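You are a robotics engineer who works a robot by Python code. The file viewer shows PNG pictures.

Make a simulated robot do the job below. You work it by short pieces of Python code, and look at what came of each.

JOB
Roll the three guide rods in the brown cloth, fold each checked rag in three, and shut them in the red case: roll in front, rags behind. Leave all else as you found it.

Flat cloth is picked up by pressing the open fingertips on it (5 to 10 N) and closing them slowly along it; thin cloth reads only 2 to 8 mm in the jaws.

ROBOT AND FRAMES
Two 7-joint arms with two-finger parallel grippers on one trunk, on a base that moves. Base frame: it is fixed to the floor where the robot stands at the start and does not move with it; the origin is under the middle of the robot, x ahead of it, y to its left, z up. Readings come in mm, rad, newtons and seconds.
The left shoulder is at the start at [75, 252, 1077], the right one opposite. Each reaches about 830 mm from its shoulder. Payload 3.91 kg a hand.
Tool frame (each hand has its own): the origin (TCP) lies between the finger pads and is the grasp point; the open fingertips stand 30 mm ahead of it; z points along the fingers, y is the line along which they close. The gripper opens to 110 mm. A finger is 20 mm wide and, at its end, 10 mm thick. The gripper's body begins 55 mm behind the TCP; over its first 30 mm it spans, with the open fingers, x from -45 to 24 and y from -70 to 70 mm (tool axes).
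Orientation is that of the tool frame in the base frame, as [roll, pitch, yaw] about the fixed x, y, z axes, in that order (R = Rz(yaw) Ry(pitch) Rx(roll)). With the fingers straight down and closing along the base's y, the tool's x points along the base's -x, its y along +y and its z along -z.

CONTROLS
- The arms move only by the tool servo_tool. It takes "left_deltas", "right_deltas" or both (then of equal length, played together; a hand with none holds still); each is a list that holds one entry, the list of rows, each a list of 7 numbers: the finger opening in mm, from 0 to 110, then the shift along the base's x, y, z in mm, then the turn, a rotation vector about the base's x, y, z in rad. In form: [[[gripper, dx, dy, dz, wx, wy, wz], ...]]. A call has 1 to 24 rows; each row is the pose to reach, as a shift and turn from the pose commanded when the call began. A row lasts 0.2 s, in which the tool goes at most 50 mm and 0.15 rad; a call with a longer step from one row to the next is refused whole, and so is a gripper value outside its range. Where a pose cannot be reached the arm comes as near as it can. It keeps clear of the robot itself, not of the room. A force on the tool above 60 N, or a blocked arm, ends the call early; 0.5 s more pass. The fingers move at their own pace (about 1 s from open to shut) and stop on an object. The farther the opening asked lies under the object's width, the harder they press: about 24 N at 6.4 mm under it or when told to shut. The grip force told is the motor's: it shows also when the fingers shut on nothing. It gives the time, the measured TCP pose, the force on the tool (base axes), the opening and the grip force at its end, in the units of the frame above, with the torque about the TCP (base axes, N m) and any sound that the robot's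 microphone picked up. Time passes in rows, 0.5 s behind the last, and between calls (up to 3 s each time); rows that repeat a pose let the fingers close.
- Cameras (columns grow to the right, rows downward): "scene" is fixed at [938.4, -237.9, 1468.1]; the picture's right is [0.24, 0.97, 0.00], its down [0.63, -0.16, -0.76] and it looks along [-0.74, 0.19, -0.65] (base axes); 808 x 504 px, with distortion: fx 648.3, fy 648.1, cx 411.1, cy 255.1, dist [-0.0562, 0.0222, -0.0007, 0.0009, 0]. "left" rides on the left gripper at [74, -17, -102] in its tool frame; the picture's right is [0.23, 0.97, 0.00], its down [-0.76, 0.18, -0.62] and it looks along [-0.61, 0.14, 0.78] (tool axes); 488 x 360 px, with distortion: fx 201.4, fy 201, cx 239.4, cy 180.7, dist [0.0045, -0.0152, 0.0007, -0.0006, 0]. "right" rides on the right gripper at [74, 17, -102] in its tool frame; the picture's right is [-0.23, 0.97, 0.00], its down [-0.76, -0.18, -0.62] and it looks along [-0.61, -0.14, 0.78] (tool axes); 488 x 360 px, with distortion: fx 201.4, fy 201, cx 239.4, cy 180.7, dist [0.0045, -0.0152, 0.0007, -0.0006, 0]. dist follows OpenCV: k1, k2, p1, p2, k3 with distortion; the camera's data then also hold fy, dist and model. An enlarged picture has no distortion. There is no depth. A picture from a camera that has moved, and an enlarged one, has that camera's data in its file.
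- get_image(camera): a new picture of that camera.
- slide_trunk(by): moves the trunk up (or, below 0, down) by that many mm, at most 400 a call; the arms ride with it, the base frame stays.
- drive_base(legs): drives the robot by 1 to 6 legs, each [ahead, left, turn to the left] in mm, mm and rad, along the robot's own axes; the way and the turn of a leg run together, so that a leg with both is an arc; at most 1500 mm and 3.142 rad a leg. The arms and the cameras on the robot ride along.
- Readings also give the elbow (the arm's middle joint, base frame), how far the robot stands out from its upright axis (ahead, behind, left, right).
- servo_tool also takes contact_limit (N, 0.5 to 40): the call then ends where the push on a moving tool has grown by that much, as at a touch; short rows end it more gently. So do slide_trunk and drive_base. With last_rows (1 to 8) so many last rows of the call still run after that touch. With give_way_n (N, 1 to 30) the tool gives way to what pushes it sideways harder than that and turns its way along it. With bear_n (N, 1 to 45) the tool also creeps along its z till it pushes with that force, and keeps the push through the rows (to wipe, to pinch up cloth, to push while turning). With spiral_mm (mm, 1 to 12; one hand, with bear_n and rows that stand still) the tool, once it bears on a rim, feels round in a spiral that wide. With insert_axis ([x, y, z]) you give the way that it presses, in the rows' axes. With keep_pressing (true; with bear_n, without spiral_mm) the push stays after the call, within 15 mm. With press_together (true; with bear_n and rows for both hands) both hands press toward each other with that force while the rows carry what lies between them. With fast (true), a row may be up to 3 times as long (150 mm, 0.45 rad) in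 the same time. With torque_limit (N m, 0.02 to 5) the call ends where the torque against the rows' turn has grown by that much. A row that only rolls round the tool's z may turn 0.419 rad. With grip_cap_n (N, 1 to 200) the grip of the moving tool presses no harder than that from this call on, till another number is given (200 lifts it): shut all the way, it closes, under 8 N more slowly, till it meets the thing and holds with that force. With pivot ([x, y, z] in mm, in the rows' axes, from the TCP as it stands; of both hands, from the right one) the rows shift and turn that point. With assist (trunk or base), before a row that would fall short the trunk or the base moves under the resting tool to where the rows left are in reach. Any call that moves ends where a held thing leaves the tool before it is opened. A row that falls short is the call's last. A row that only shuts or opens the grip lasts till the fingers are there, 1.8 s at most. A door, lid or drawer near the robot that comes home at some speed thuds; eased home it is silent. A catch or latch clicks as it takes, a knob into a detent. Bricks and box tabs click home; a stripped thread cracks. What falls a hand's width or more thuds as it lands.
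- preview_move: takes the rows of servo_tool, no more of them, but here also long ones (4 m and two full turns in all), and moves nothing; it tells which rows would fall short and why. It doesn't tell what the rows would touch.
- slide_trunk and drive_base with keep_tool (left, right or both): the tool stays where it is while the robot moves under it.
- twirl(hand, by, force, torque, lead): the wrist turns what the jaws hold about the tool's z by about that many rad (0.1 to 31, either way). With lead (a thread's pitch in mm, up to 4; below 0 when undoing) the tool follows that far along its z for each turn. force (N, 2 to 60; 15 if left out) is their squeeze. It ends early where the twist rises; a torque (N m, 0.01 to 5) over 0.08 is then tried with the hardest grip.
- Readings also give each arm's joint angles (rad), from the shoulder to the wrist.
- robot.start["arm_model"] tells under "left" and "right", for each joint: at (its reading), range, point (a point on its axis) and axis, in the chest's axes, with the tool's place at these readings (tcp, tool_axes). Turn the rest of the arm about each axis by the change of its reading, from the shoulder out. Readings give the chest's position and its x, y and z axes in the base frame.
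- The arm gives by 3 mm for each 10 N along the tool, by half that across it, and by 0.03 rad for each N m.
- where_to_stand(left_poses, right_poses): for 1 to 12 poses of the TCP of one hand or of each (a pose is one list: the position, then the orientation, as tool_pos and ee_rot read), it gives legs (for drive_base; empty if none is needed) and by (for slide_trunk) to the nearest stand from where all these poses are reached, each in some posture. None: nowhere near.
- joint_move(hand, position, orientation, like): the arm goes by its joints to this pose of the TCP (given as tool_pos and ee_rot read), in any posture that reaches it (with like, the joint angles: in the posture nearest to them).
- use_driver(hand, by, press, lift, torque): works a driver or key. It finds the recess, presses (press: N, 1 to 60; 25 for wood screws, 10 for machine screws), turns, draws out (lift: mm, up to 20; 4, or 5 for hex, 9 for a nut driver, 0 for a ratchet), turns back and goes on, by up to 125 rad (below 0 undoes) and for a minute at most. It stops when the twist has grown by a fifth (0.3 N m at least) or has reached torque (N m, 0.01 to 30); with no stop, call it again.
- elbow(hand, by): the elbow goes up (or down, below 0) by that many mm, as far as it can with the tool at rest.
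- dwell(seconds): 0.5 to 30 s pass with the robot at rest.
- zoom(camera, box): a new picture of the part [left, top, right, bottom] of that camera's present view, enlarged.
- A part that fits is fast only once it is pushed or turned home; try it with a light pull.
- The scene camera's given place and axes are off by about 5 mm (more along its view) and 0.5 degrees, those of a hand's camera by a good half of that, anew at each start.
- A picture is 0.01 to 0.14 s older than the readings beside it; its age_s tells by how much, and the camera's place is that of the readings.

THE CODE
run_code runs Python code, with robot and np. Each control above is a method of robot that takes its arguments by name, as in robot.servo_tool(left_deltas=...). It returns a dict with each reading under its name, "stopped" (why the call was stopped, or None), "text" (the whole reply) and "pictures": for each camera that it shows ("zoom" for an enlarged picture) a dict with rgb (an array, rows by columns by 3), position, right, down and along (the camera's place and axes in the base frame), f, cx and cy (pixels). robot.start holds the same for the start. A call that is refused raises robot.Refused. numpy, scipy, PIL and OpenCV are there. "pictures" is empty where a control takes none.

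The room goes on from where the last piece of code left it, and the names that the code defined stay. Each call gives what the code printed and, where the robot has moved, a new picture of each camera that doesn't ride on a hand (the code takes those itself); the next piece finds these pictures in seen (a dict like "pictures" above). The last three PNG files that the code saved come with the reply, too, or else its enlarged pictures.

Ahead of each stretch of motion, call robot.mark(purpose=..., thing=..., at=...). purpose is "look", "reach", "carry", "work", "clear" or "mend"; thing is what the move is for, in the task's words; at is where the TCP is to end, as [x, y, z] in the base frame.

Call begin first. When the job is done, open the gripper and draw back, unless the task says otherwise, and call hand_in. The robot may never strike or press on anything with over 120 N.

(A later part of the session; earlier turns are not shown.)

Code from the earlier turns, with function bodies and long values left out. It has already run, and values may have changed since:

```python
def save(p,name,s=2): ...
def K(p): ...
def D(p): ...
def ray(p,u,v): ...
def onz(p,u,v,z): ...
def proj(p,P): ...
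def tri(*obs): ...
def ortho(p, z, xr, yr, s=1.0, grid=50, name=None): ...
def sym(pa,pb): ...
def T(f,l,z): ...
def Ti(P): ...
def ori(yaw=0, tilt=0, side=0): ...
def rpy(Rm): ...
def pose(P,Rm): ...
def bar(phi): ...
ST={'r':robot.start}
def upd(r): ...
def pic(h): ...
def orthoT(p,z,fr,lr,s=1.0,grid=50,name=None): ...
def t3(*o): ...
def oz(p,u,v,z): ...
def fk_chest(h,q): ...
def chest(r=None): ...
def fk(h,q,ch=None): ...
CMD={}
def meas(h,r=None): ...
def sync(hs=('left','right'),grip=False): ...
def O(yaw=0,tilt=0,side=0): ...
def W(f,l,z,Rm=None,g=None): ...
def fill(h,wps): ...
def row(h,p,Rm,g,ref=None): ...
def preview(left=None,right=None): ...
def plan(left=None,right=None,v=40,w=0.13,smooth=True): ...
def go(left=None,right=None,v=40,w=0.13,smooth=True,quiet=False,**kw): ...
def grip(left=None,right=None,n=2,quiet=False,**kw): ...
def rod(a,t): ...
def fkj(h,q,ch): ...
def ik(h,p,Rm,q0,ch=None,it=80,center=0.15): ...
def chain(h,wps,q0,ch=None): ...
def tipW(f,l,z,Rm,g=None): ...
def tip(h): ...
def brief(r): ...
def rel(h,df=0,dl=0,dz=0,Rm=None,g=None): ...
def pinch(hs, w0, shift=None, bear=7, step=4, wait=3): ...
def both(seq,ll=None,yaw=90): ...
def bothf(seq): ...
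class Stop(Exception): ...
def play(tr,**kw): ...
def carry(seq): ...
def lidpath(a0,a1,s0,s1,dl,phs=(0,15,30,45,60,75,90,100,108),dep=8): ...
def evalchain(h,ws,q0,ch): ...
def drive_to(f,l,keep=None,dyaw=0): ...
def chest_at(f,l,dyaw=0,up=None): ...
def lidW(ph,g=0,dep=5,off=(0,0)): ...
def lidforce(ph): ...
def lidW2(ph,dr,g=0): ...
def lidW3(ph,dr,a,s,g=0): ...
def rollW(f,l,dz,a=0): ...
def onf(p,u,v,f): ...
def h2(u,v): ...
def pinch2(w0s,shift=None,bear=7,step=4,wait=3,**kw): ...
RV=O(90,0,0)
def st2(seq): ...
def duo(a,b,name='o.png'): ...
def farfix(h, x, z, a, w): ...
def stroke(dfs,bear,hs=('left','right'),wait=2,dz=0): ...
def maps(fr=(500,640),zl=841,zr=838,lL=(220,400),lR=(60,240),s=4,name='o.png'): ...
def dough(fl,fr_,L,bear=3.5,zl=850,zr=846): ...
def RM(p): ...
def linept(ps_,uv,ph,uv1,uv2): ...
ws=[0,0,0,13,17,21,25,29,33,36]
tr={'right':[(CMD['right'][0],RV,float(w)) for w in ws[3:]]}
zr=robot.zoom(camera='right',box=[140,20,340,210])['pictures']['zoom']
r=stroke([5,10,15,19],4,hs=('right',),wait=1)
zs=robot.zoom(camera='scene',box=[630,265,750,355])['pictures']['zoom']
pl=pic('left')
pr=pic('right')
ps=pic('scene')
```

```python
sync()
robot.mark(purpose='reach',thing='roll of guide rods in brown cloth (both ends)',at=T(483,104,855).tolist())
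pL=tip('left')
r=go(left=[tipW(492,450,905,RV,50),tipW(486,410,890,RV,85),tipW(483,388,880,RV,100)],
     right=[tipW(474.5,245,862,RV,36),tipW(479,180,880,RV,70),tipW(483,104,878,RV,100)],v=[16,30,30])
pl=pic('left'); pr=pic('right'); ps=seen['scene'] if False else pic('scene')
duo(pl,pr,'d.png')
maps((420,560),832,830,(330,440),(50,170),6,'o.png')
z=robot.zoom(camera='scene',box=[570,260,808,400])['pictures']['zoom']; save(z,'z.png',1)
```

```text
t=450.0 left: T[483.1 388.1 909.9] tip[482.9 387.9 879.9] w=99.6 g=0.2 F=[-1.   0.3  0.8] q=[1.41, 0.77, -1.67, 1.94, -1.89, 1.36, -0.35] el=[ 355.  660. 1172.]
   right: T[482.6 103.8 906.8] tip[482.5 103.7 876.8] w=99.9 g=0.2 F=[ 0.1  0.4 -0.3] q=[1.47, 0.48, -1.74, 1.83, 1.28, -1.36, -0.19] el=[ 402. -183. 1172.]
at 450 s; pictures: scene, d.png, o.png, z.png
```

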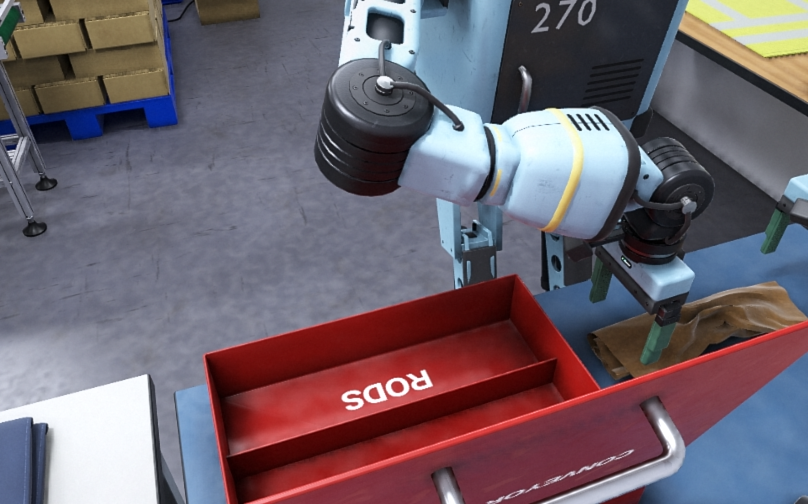

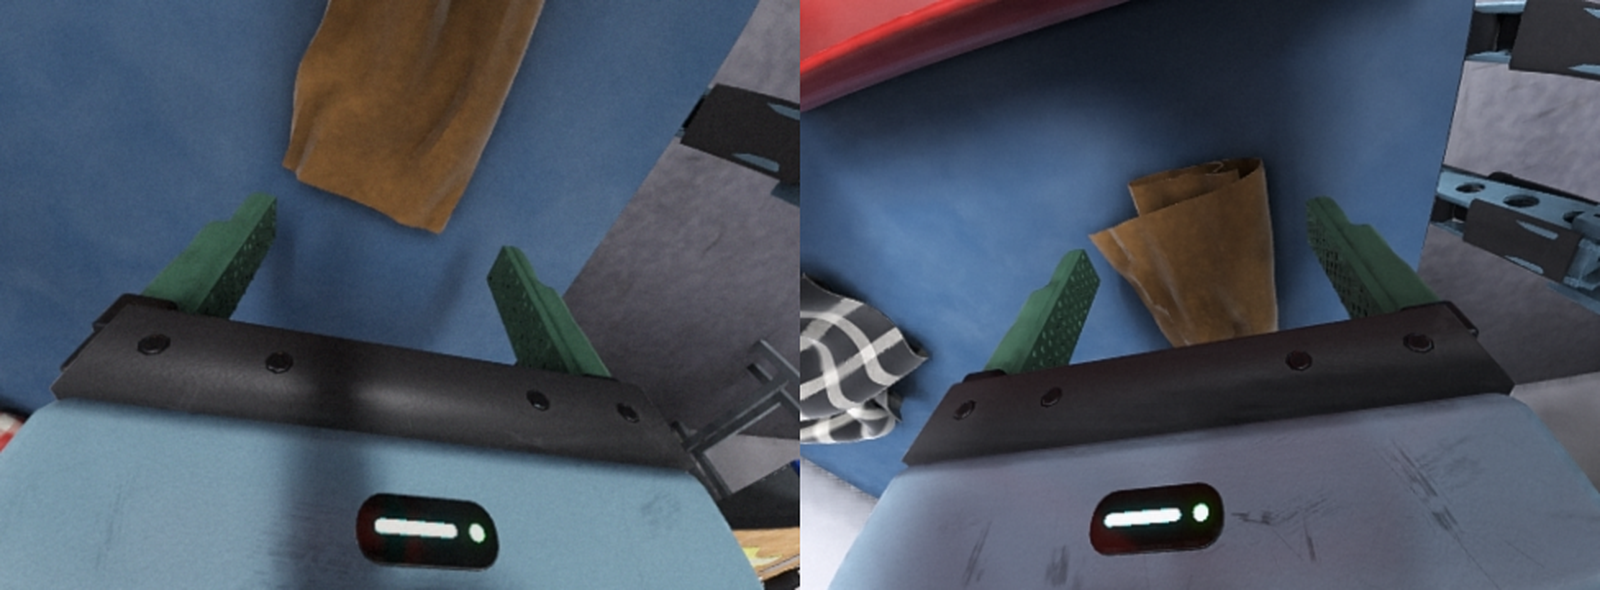

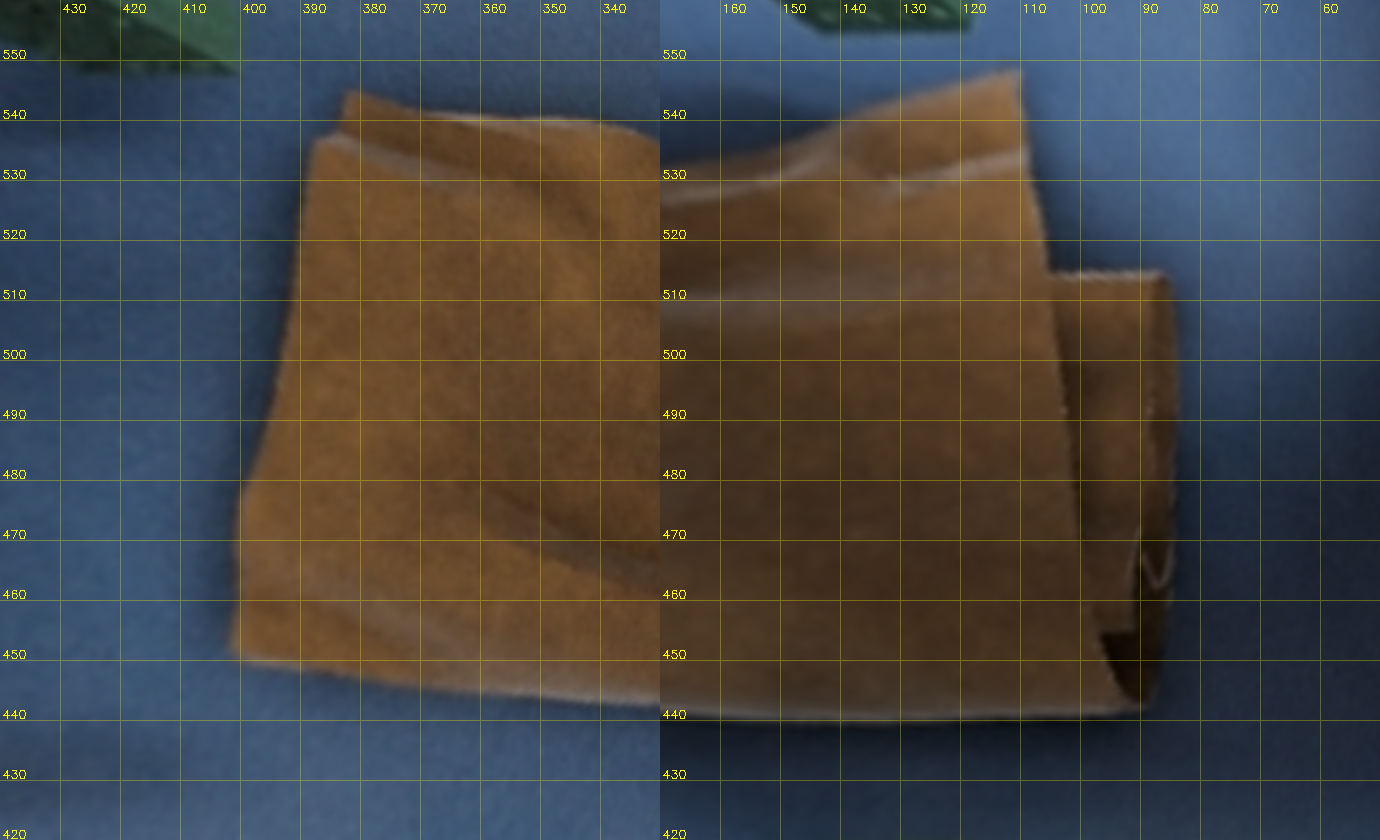

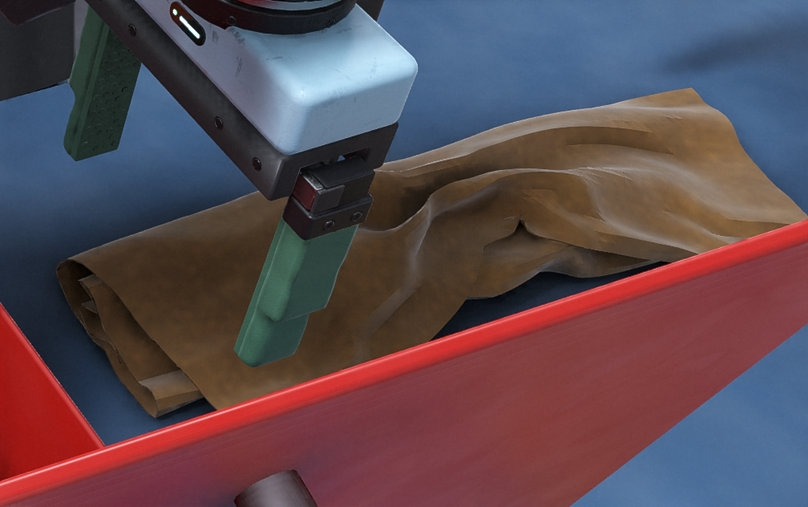

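```python
robot.mark(purpose='reach',thing='roll of guide rods in brown cloth (both ends)',at=T(479,110,853).tolist())
r=go(left=[tipW(494,377,848,RV,110),tipW(494.5,377,828,RV,110)],
     right=[tipW(493,110,845,RV,110),tipW(493.5,110,824.3,RV,110)],v=[20,10])
pl=pic('left'); pr=pic('right'); duo(pl,pr,'d.png')
```

```text
t=451.3 left: T[494.6 377.  857.8] tip[494.6 377.  827.8] w=109.6 g=0.0 F=[-0.8 -0.2  0.9] q=[1.33, 0.69, -1.7, 1.8, -1.97, 1.29, -0.38] el=[ 361.  638. 1145.]
   right: T[493.1 110.  853.1] tip[493.  109.8 823.1] w=109.9 g=0.1 F=[-0.  -0.2 -0.4] q=[1.38, 0.43, -1.78, 1.68, 1.21, -1.28, -0.24] el=[ 399. -165. 1143.]
at 452 s; pictures: scene, d.png
```

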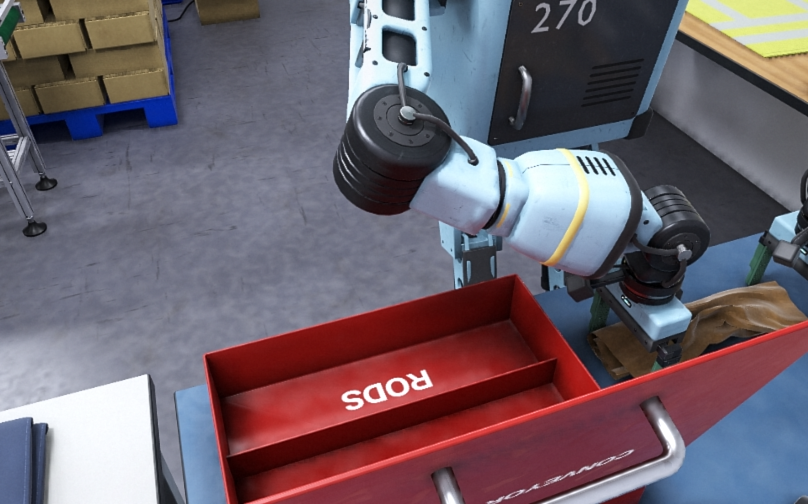

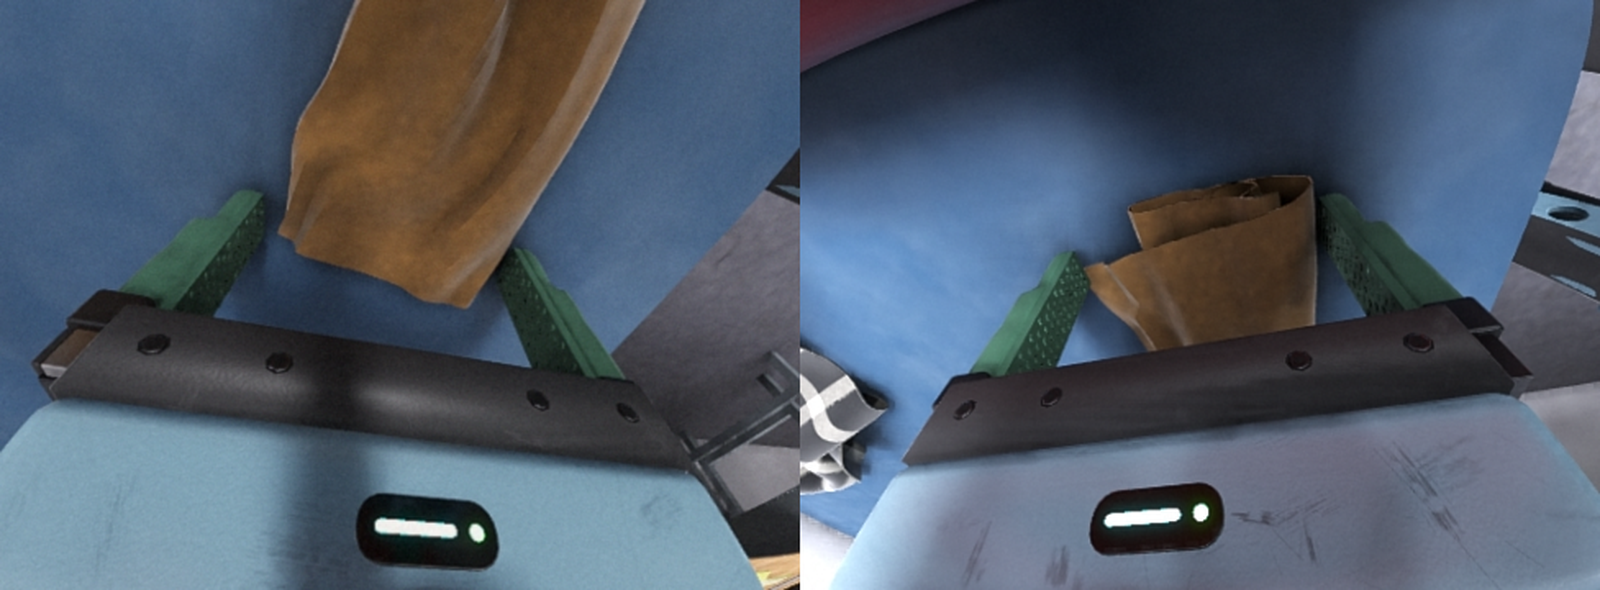

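```python
ws=[110,110,110,100,90,80,71,62,53,44,36,28,20,12,0,0]
sh=lambda w,m: -min((110-w)/2,m)
tr={'left':[(CMD['left'][0]+T(sh(w,13),0,0),RV,float(w)) for w in ws],
    'right':[(CMD['right'][0]+T(sh(w,14),0,-1.0),RV,float(w)) for w in ws]}
r=play(tr,bear_n=2.5); brief(r)
pl=pic('left'); pr=pic('right'); duo(pl,pr,'d.png')
z=robot.zoom(camera='scene',box=[570,260,808,400])['pictures']['zoom']; save(z,'z.png',1)
```

```text
t=466.9 left: T[481.2 377.  855. ] tip[481.2 377.  825. ] w=6.2 g=8.3 F=[-0.5  0.6  3.2] q=[1.31, 0.7, -1.7, 1.84, -1.99, 1.29, -0.34] el=[ 357.  643. 1142.]
   right: T[479.2 109.9 851.6] tip[479.1 109.9 821.6] w=5.1 g=23.7 F=[ 0.4 -0.3  2.9] q=[1.36, 0.44, -1.78, 1.73, 1.18, -1.28, -0.2] el=[ 397. -171. 1140.]
at 467 s; pictures: scene, d.png, z.png
```

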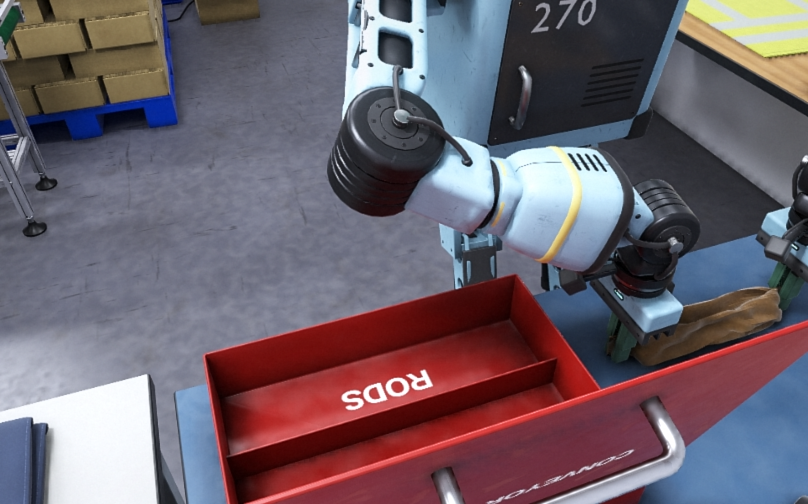

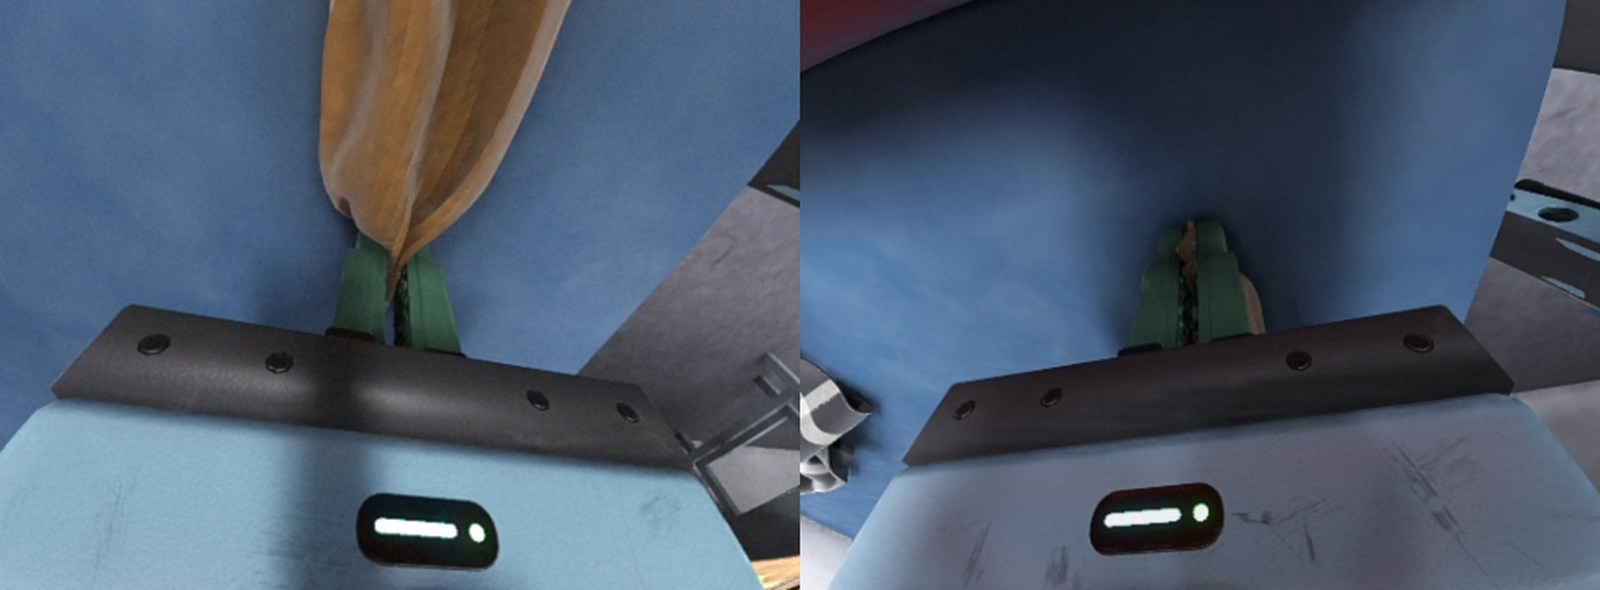

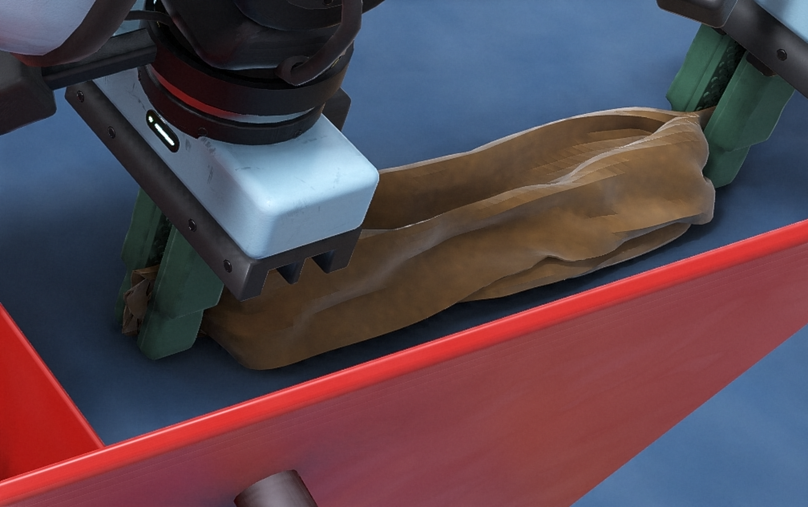

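```python
sync()
for h in ('left','right'): CMD[h]=(CMD[h][0],RV,0.0)
r=play({'left':[(CMD['left'][0]+T(0,0,1.0),RV,0.0)]*3},grip_cap_n=40); brief(r)
print(r['text'][-600:])
```

```text
t=467.7 left: T[481.1 377.1 855.1] tip[481.1 377.1 825.1] w=6.2 g=8.7 F=[-0.9  0.2  1.3] q=[1.31, 0.7, -1.7, 1.85, -1.99, 1.29, -0.34] el=[ 357.  643. 1142.]
   right: T[479.2 109.9 851.7] tip[479.1 109.8 821.7] w=5.1 g=24.4 F=[0.4 0.2 0.3] q=[1.37, 0.44, -1.78, 1.73, 1.18, -1.28, -0.2] el=[ 397. -171. 1140.]
force: [0.4, 0.2, 0.3]
right_mean force: [0.59, 0.0, 1.23]
right_moment: [-0.04, 0.03, -0.01]
right_width: 5.1
right_grasp_force: 24.4
right_joint angles: [1.367, 0.443, -1.777, 1.733, 1.183, -1.285, -0.199]
right_elbow: [412.1, -128.9, 1140.0]
left joints allow a turn about the tool's z of: [2.793, -4.014]
trunk travel left (down, up): [-508.0, 6.0]
robot x, y, heading: [76.3, 207.7, 0.095]
stands out: [440.0, 280.0, 510.0, 440.0]
chest position: [66.1, 207.1, 1257.6]
chest axes: [[0.9839, 0.0971, -0.1501], [-0.0982, 0.9952, 0.0], [0.1494, 0.0148, 0.9887]]
stops so far: 3, the hardest at 94 N
at 468 s; pictures: scene
```

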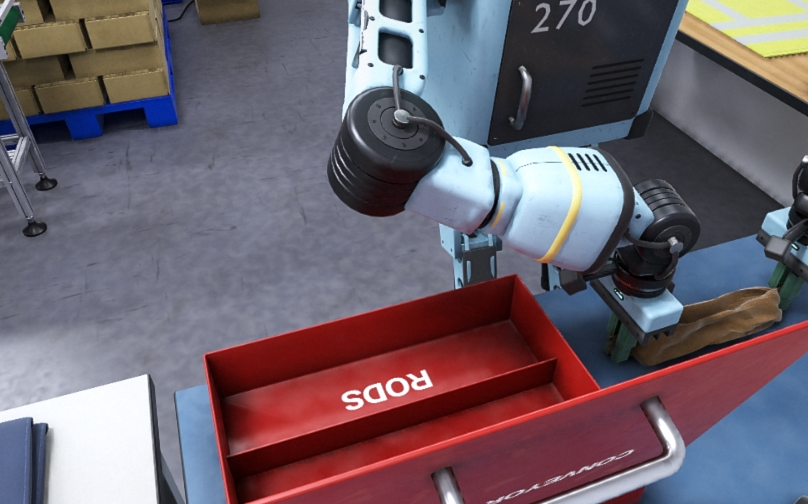

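```python
robot.mark(purpose='mend',thing='weak left grip on the roll end',at=CMD['left'][0].tolist())
p=CMD['left'][0]
r=play({'left':[(p,RV,13.0),(p+T(0,-2,0),RV,13.0),(p+T(0,-2,0),RV,0.0),(p+T(0,-2,0),RV,0.0),(p+T(0,-2,0),RV,0.0)]},grip_cap_n=200); brief(r)
z=robot.zoom(camera='left',box=[180,100,310,220])['pictures']['zoom']; save(z,'zl.png',2)
z=robot.zoom(camera='scene',box=[728,255,808,335])['pictures']['zoom']; save(z,'z.png',1)
```

```text
t=470.1 left: T[481.4 375.8 855.6] tip[481.4 375.7 825.6] w=5.1 g=23.4 F=[-0.7  0.7  2.1] q=[1.31, 0.7, -1.7, 1.84, -1.99, 1.29, -0.34] el=[ 358.  642. 1142.]
   right: T[479.3 110.  851.8] tip[479.1 109.9 821.8] w=5.1 g=24.2 F=[ 0.4 -0.1  0.2] q=[1.36, 0.44, -1.78, 1.73, 1.18, -1.28, -0.2] el=[ 397. -171. 1140.]
at 470 s; pictures: scene, zl.png, z.png
```

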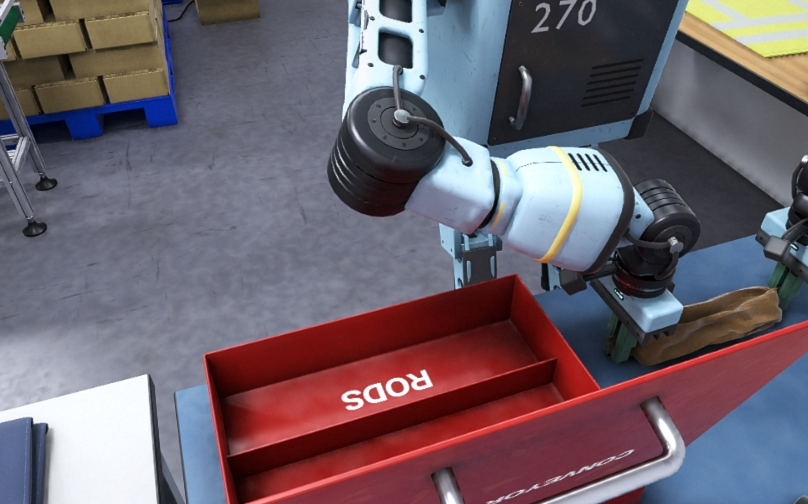

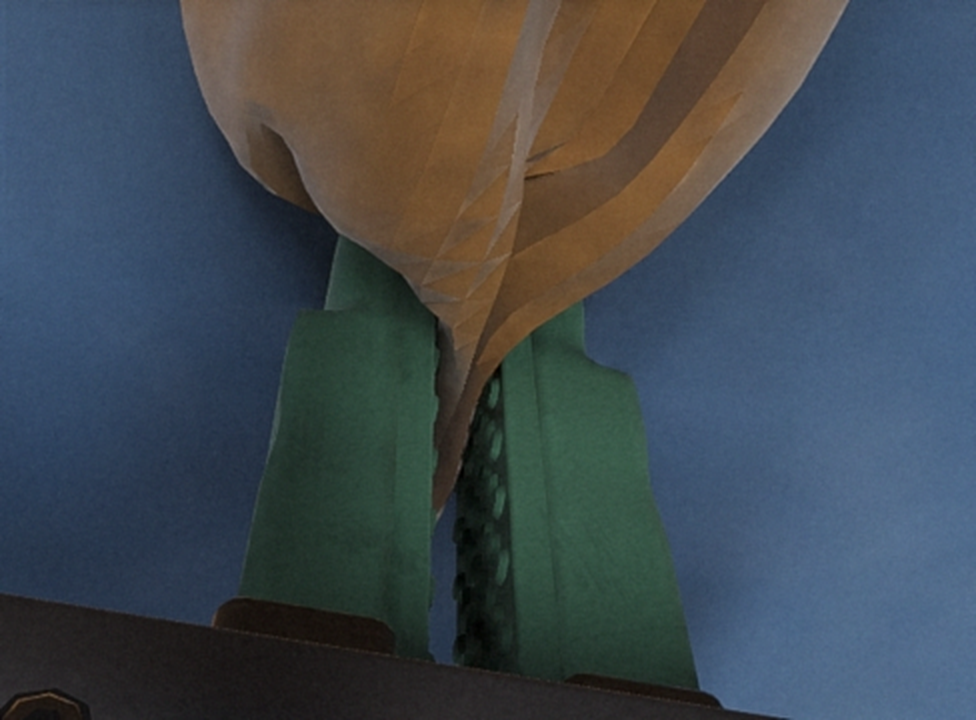

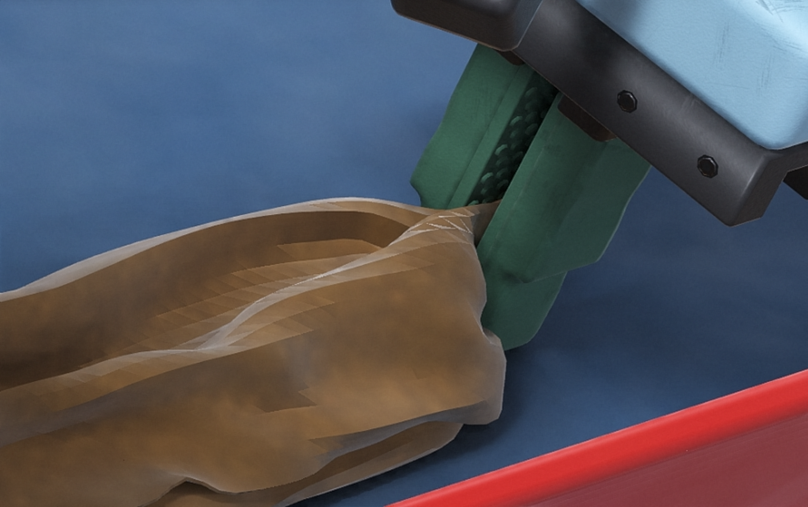

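```python
robot.mark(purpose='carry',thing='roll of guide rods in brown cloth',at=T(430,-320,865).tolist())
r=go(left=[tipW(481,374,838,RV,0),tipW(480,372.5,860,RV,0)],right=[tipW(479.5,111.5,835,RV,0),tipW(480,113,857,RV,0)],v=[4,6])
pl=pic('left'); pr=pic('right'); duo(pl,pr,'d.png')
z=robot.zoom(camera='scene',box=[570,240,808,380])['pictures']['zoom']; save(z,'z.png',1)
```

```text
t=472.3 left: T[480.1 372.4 889.7] tip[480.1 372.4 859.7] w=5.1 g=24.1 F=[-0.9 -0.1 -3.2] q=[1.36, 0.72, -1.67, 1.91, -1.95, 1.36, -0.31] el=[ 360.  646. 1156.]
   right: T[480.5 113.1 886.4] tip[480.4 113.  856.4] w=5.1 g=23.7 F=[ 0.2  0.4 -4.3] q=[1.41, 0.46, -1.74, 1.79, 1.23, -1.35, -0.18] el=[ 400. -174. 1156.]
at 472 s; pictures: scene, d.png, z.png
```

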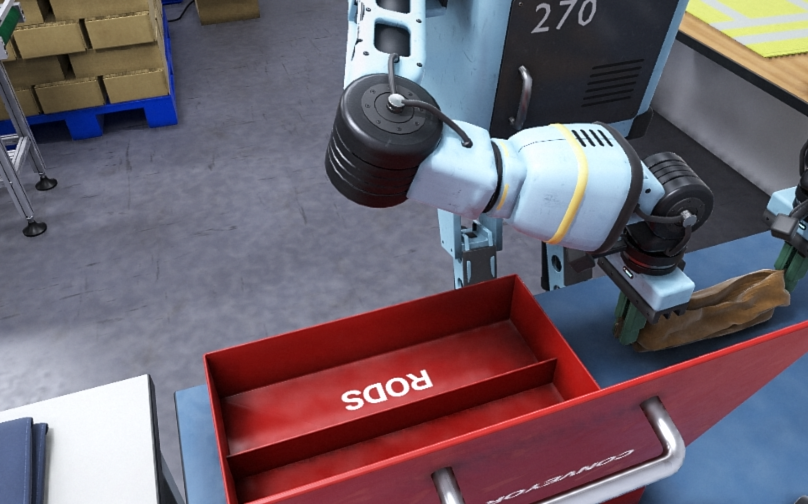

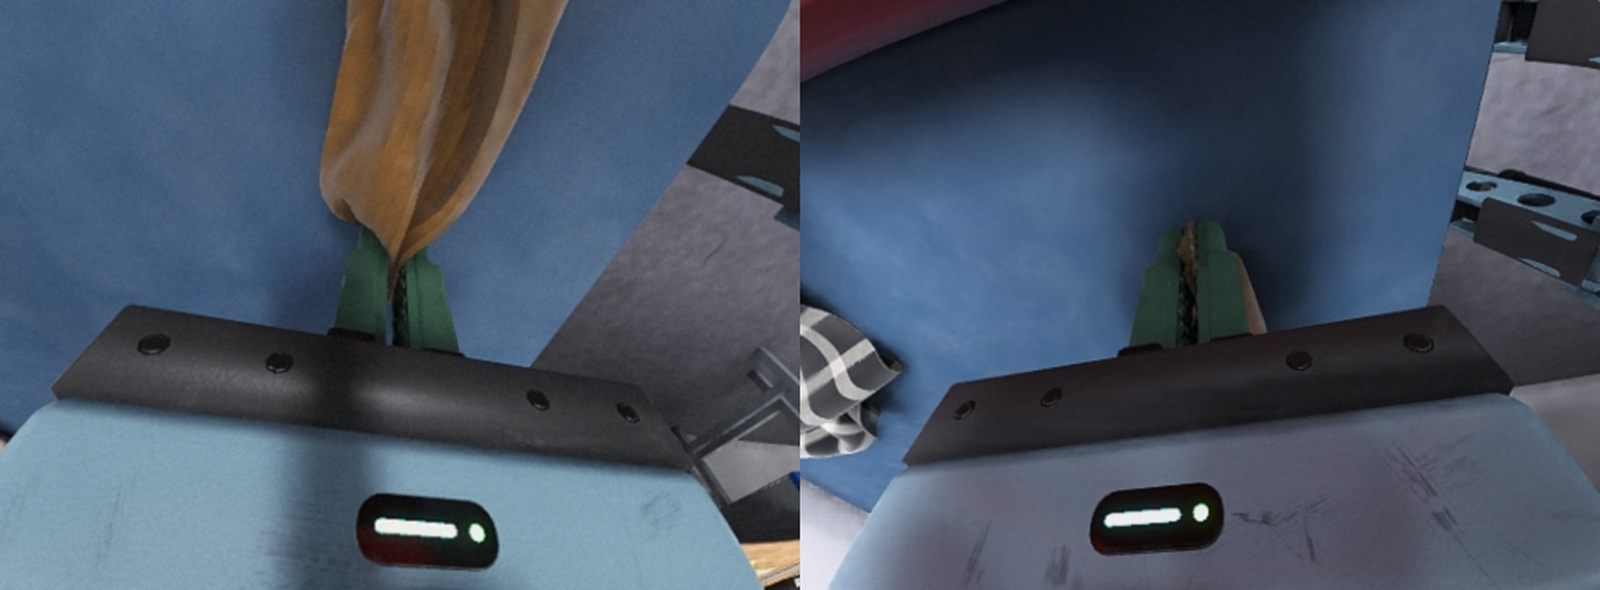

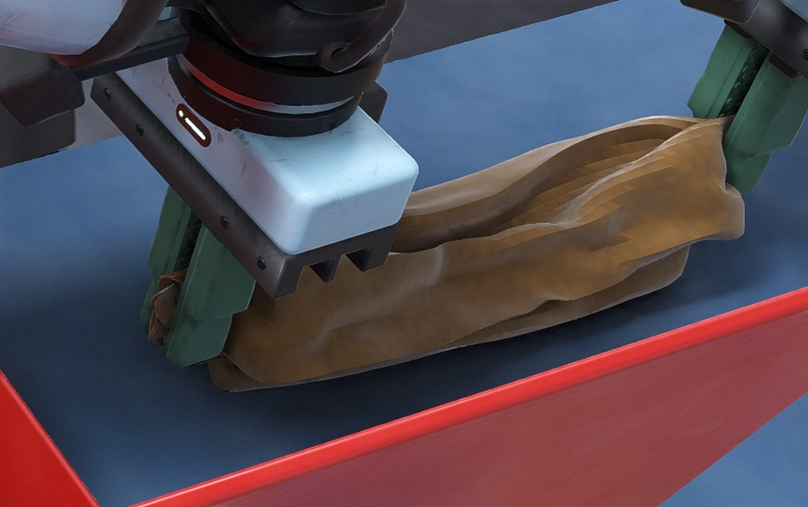

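```python
def pairW(f,dl,z,g=0): return (tipW(f,372.5+dl,z+3,RV,g),tipW(f,113+dl,z,RV,g))
seq=[(470,-10,920),(450,-80,955),(432,-300,958),(430,-428,950),(430,-430,850)]
Ls=[pairW(*s)[0] for s in seq]; Rs=[pairW(*s)[1] for s in seq]
kw={}
for h,w in (('left',Ls),('right',Rs)):
    kw[h+'_deltas']=[[row(h,*x) for x in w]]
print(robot.preview_move(**kw)['text'])
```

```text
left hand would fall short: row 4, 5 (row 4: the arm would meet the robot's body; short by 66.0 mm and 0.0 rad; no clear posture reaches the last pose from here; it does with the base 141.0 mm ahead and -141.0 to the left; with assist the robot looks for a place from which the rows are in reach)
at 472 s; pictures: scene
```

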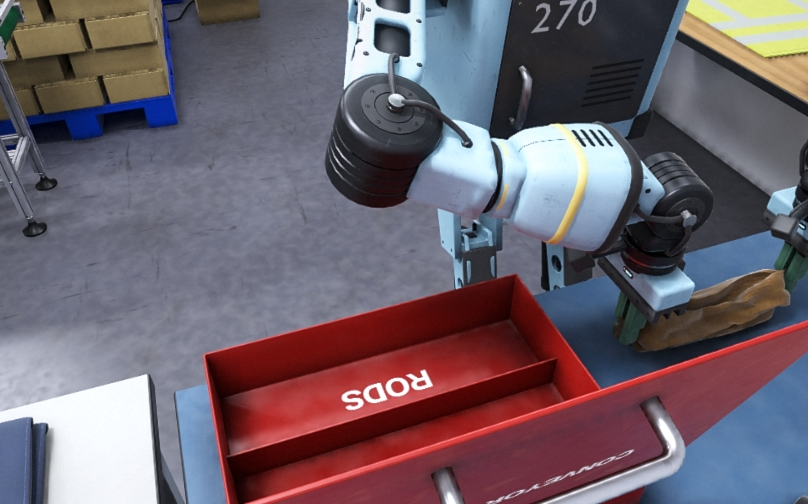

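```python
seq=[(474,-6,905),(455,-55,950),(434,-230,957)]
r=go(left=[pairW(*s)[0] for s in seq],right=[pairW(*s)[1] for s in seq],v=[14,20,26])
r=drive_to(97,-1)
for h in ('left','right'): CMD[h]=(CMD[h][0],CMD[h][1],0.0)
pl=pic('left'); pr=pic('right'); duo(pl,pr,'d.png')
```

```text
t=476.4 left: T[434.2 141.3 989.7] tip[434.2 141.4 959.7] w=5.1 g=23.8 F=[-1.   0.1 -3.1] q=[1.5, 0.09, -1.57, 1.75, -1.79, 1.59, 0.1] el=[ 434.  450. 1180.]
   right: T[ 434.6 -117.5  986.1] tip[ 434.5 -117.6  956.1] w=5.1 g=24.4 F=[ 0.3  0.3 -4.4] q=[1.59, 1.22, -1.69, 2.2, 1.39, -1.41, -0.58] el=[ 247. -355. 1232.]
base [101.  -3.] 0.099 stopped: None
t=490.8 left: T[433.4 -60.4 989.2] tip[433.3 -60.3 959.2] w=5.1 g=24.6 F=[-0.8 -0.2 -3.2] q=[1.5, 0.09, -1.57, 1.76, -1.79, 1.59, 0.1] el=[ 434.  248. 1180.]
   right: T[ 434.3 -320.   986. ] tip[ 434.1 -320.1  956. ] w=5.1 g=23.3 F=[ 0.2  0.4 -4.3] q=[1.59, 1.22, -1.69, 2.2, 1.39, -1.41, -0.58] el=[ 246. -557. 1232.]
at 491 s; pictures: scene, d.png
```

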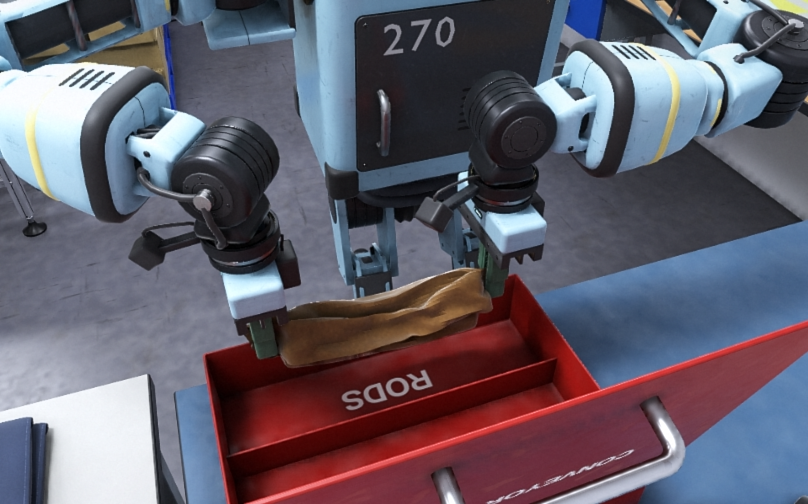

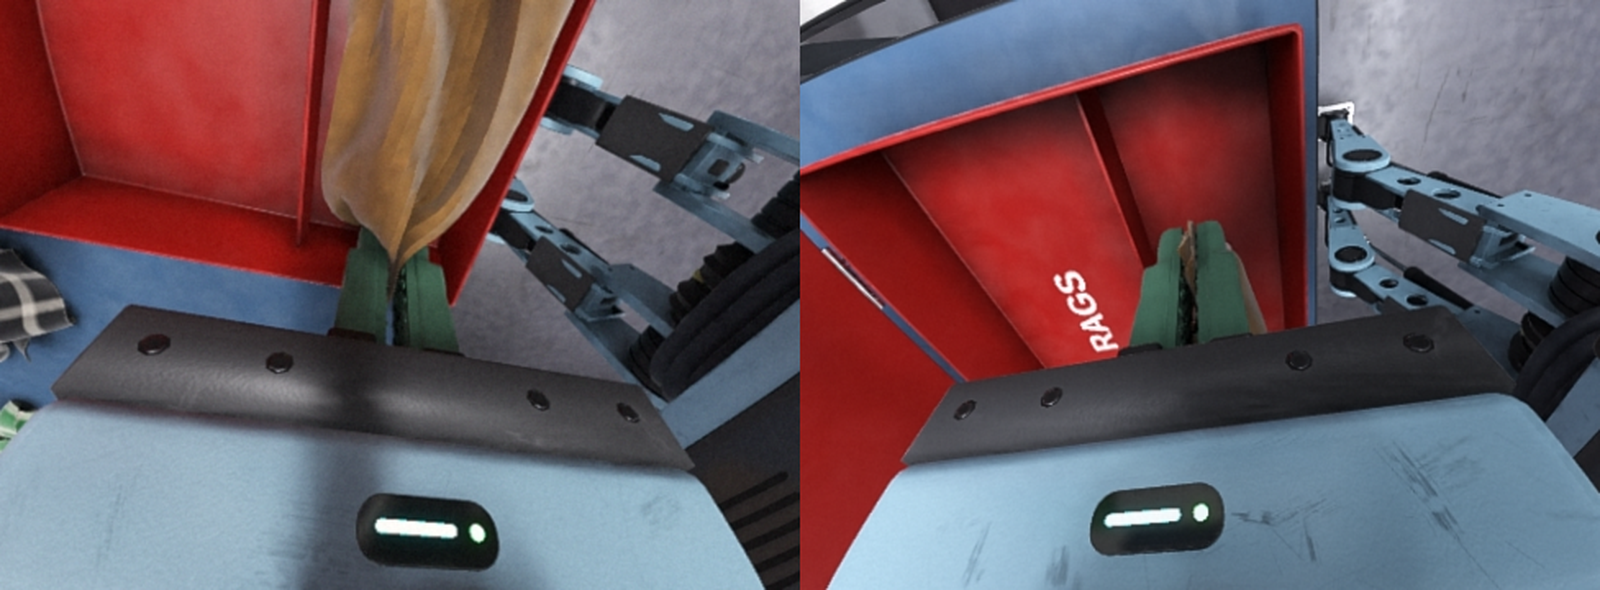

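```python
r=go(left=[tipW(431,-59,885,RV,0),tipW(430,-58.5,858,RV,0),tipW(430,-57,840,RV,0)],
     right=[tipW(431,-318.5,882,RV,0),tipW(430,-318,855,RV,0),tipW(430,-319.5,837,RV,0)],v=[18,10,6])
pl=pic('left'); pr=pic('right'); duo(pl,pr,'d.png')
z=robot.zoom(camera='scene',box=[190,250,610,504])['pictures']['zoom']; save(z,'z.png',2)
```

```text
t=493.2 left: T[430.3 -57.2 871.2] tip[430.2 -57.3 841.2] w=5.1 g=24.2 F=[-1.1  0.2  0.9] q=[1.33, 0.08, -1.73, 1.62, -1.98, 1.41, 0.04] el=[ 414.  245. 1121.]
   right: T[ 428.9 -319.5  867.1] tip[ 429.1 -319.5  837.1] w=5.1 g=24.4 F=[-0.3 -0.1 -1.1] q=[1.35, 1.13, -1.78, 2.05, 1.14, -1.18, -0.55] el=[ 259. -544. 1187.]
at 494 s; pictures: scene, d.png, z.png
```

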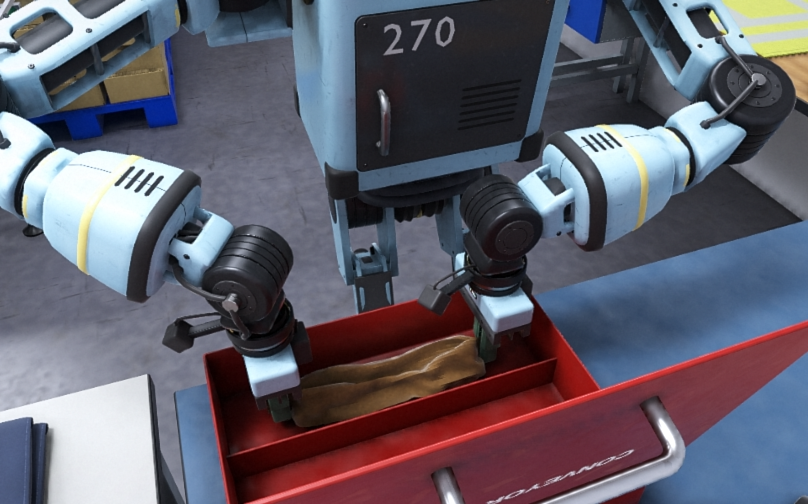

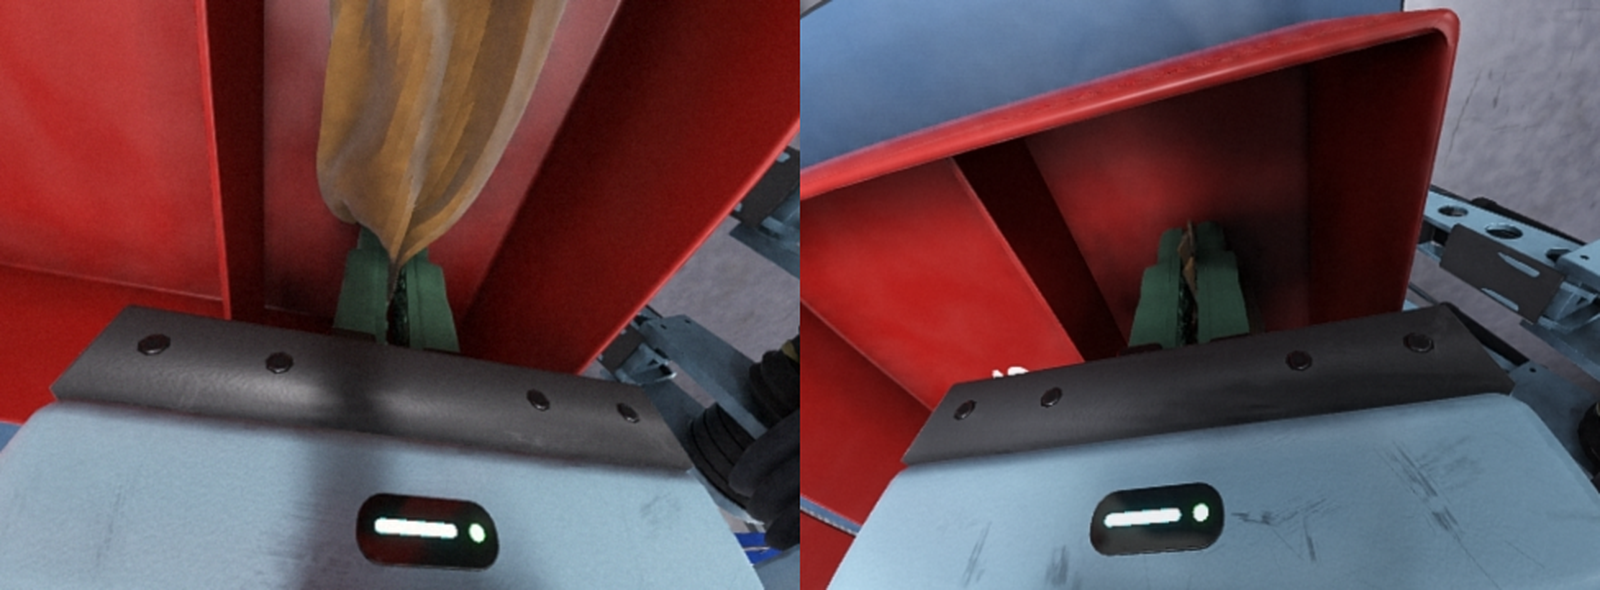

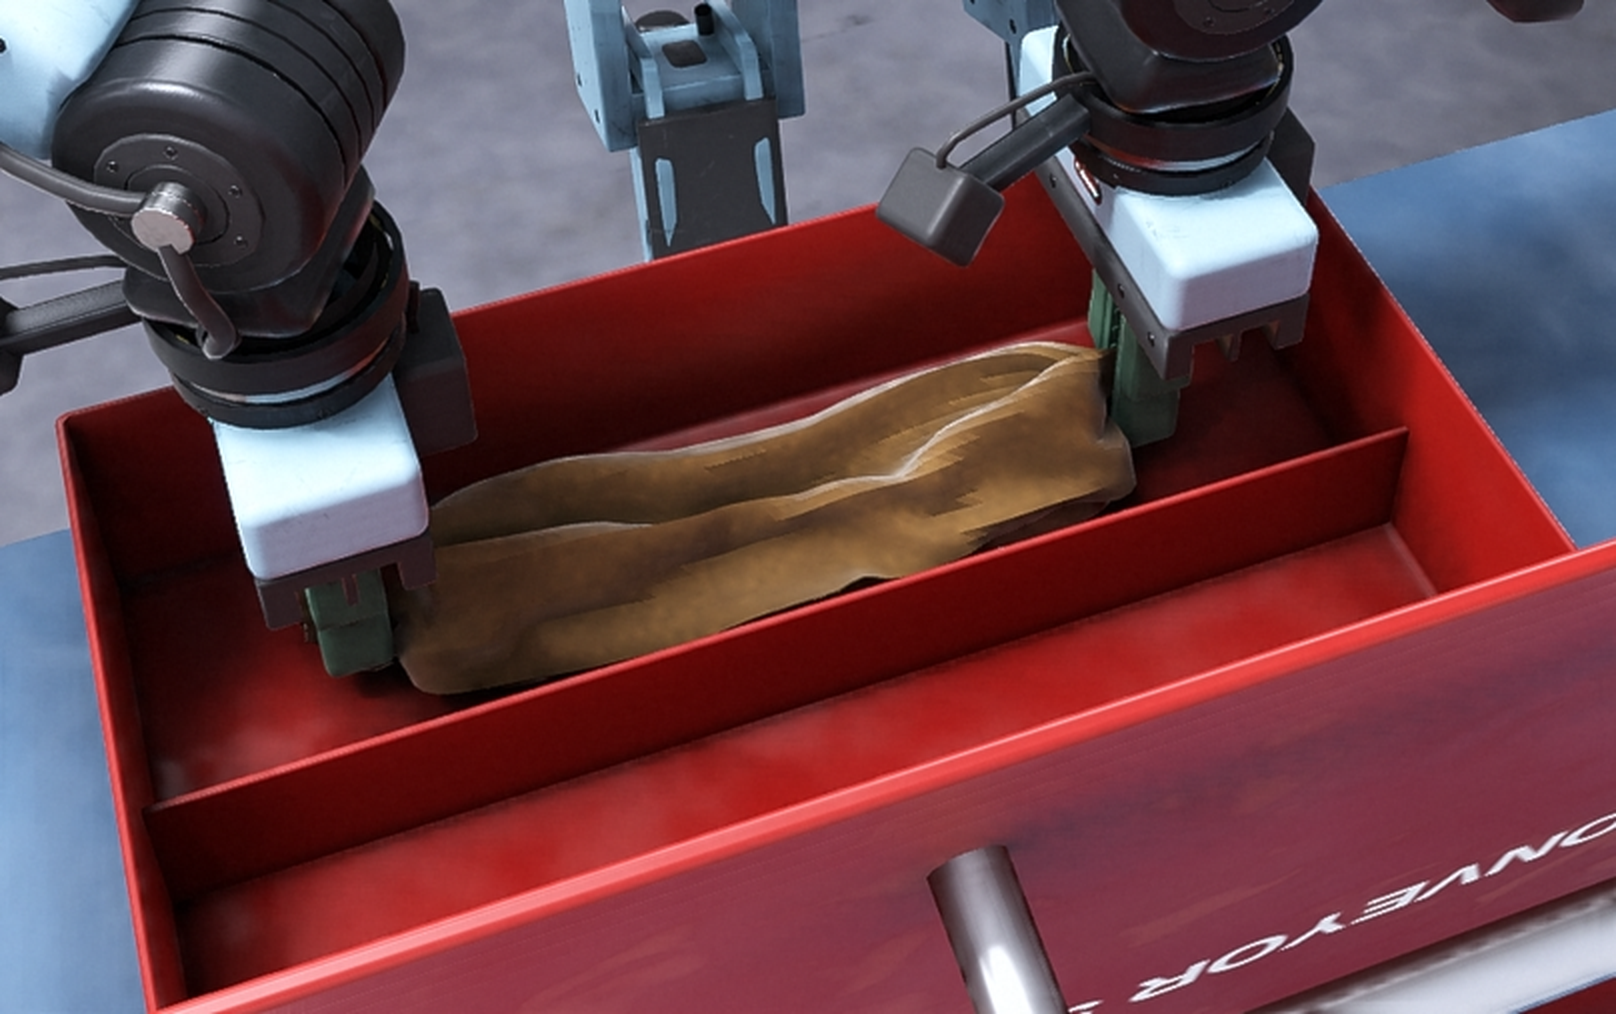

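```python
robot.mark(purpose='clear',thing='roll of guide rods in brown cloth',at=T(430,-335,990).tolist())
grip(left=30,right=30,n=1,quiet=True)
r=go(left=[tipW(430,-36,843,RV,36),tipW(430,-32,880,RV,36),tipW(432,-32,950,RV,36)],
     right=[tipW(430,-341,840,RV,36),tipW(430,-344,877,RV,36),tipW(432,-340,950,RV,36)],v=[9,18,30])
pl=pic('left'); pr=pic('right'); duo(pl,pr,'d.png')
z=robot.zoom(camera='scene',box=[190,250,610,504])['pictures']['zoom']; save(z,'z.png',2)
```

```text
t=497.2 left: T[432.5 -31.  980. ] tip[432.5 -31.1 950. ] w=36.2 g=0.1 F=[-0.9 -0.1  1. ] q=[1.49, 0.18, -1.59, 1.84, -1.81, 1.57, 0.09] el=[ 433.  278. 1177.]
   right: T[ 431.7 -338.8  980.1] tip[ 431.8 -338.7  950.1] w=35.9 g=0.0 F=[ 0.3  0.1 -0.5] q=[1.55, 1.27, -1.66, 2.2, 1.38, -1.39, -0.64] el=[ 229. -565. 1229.]
at 497 s; pictures: scene, d.png, z.png
```

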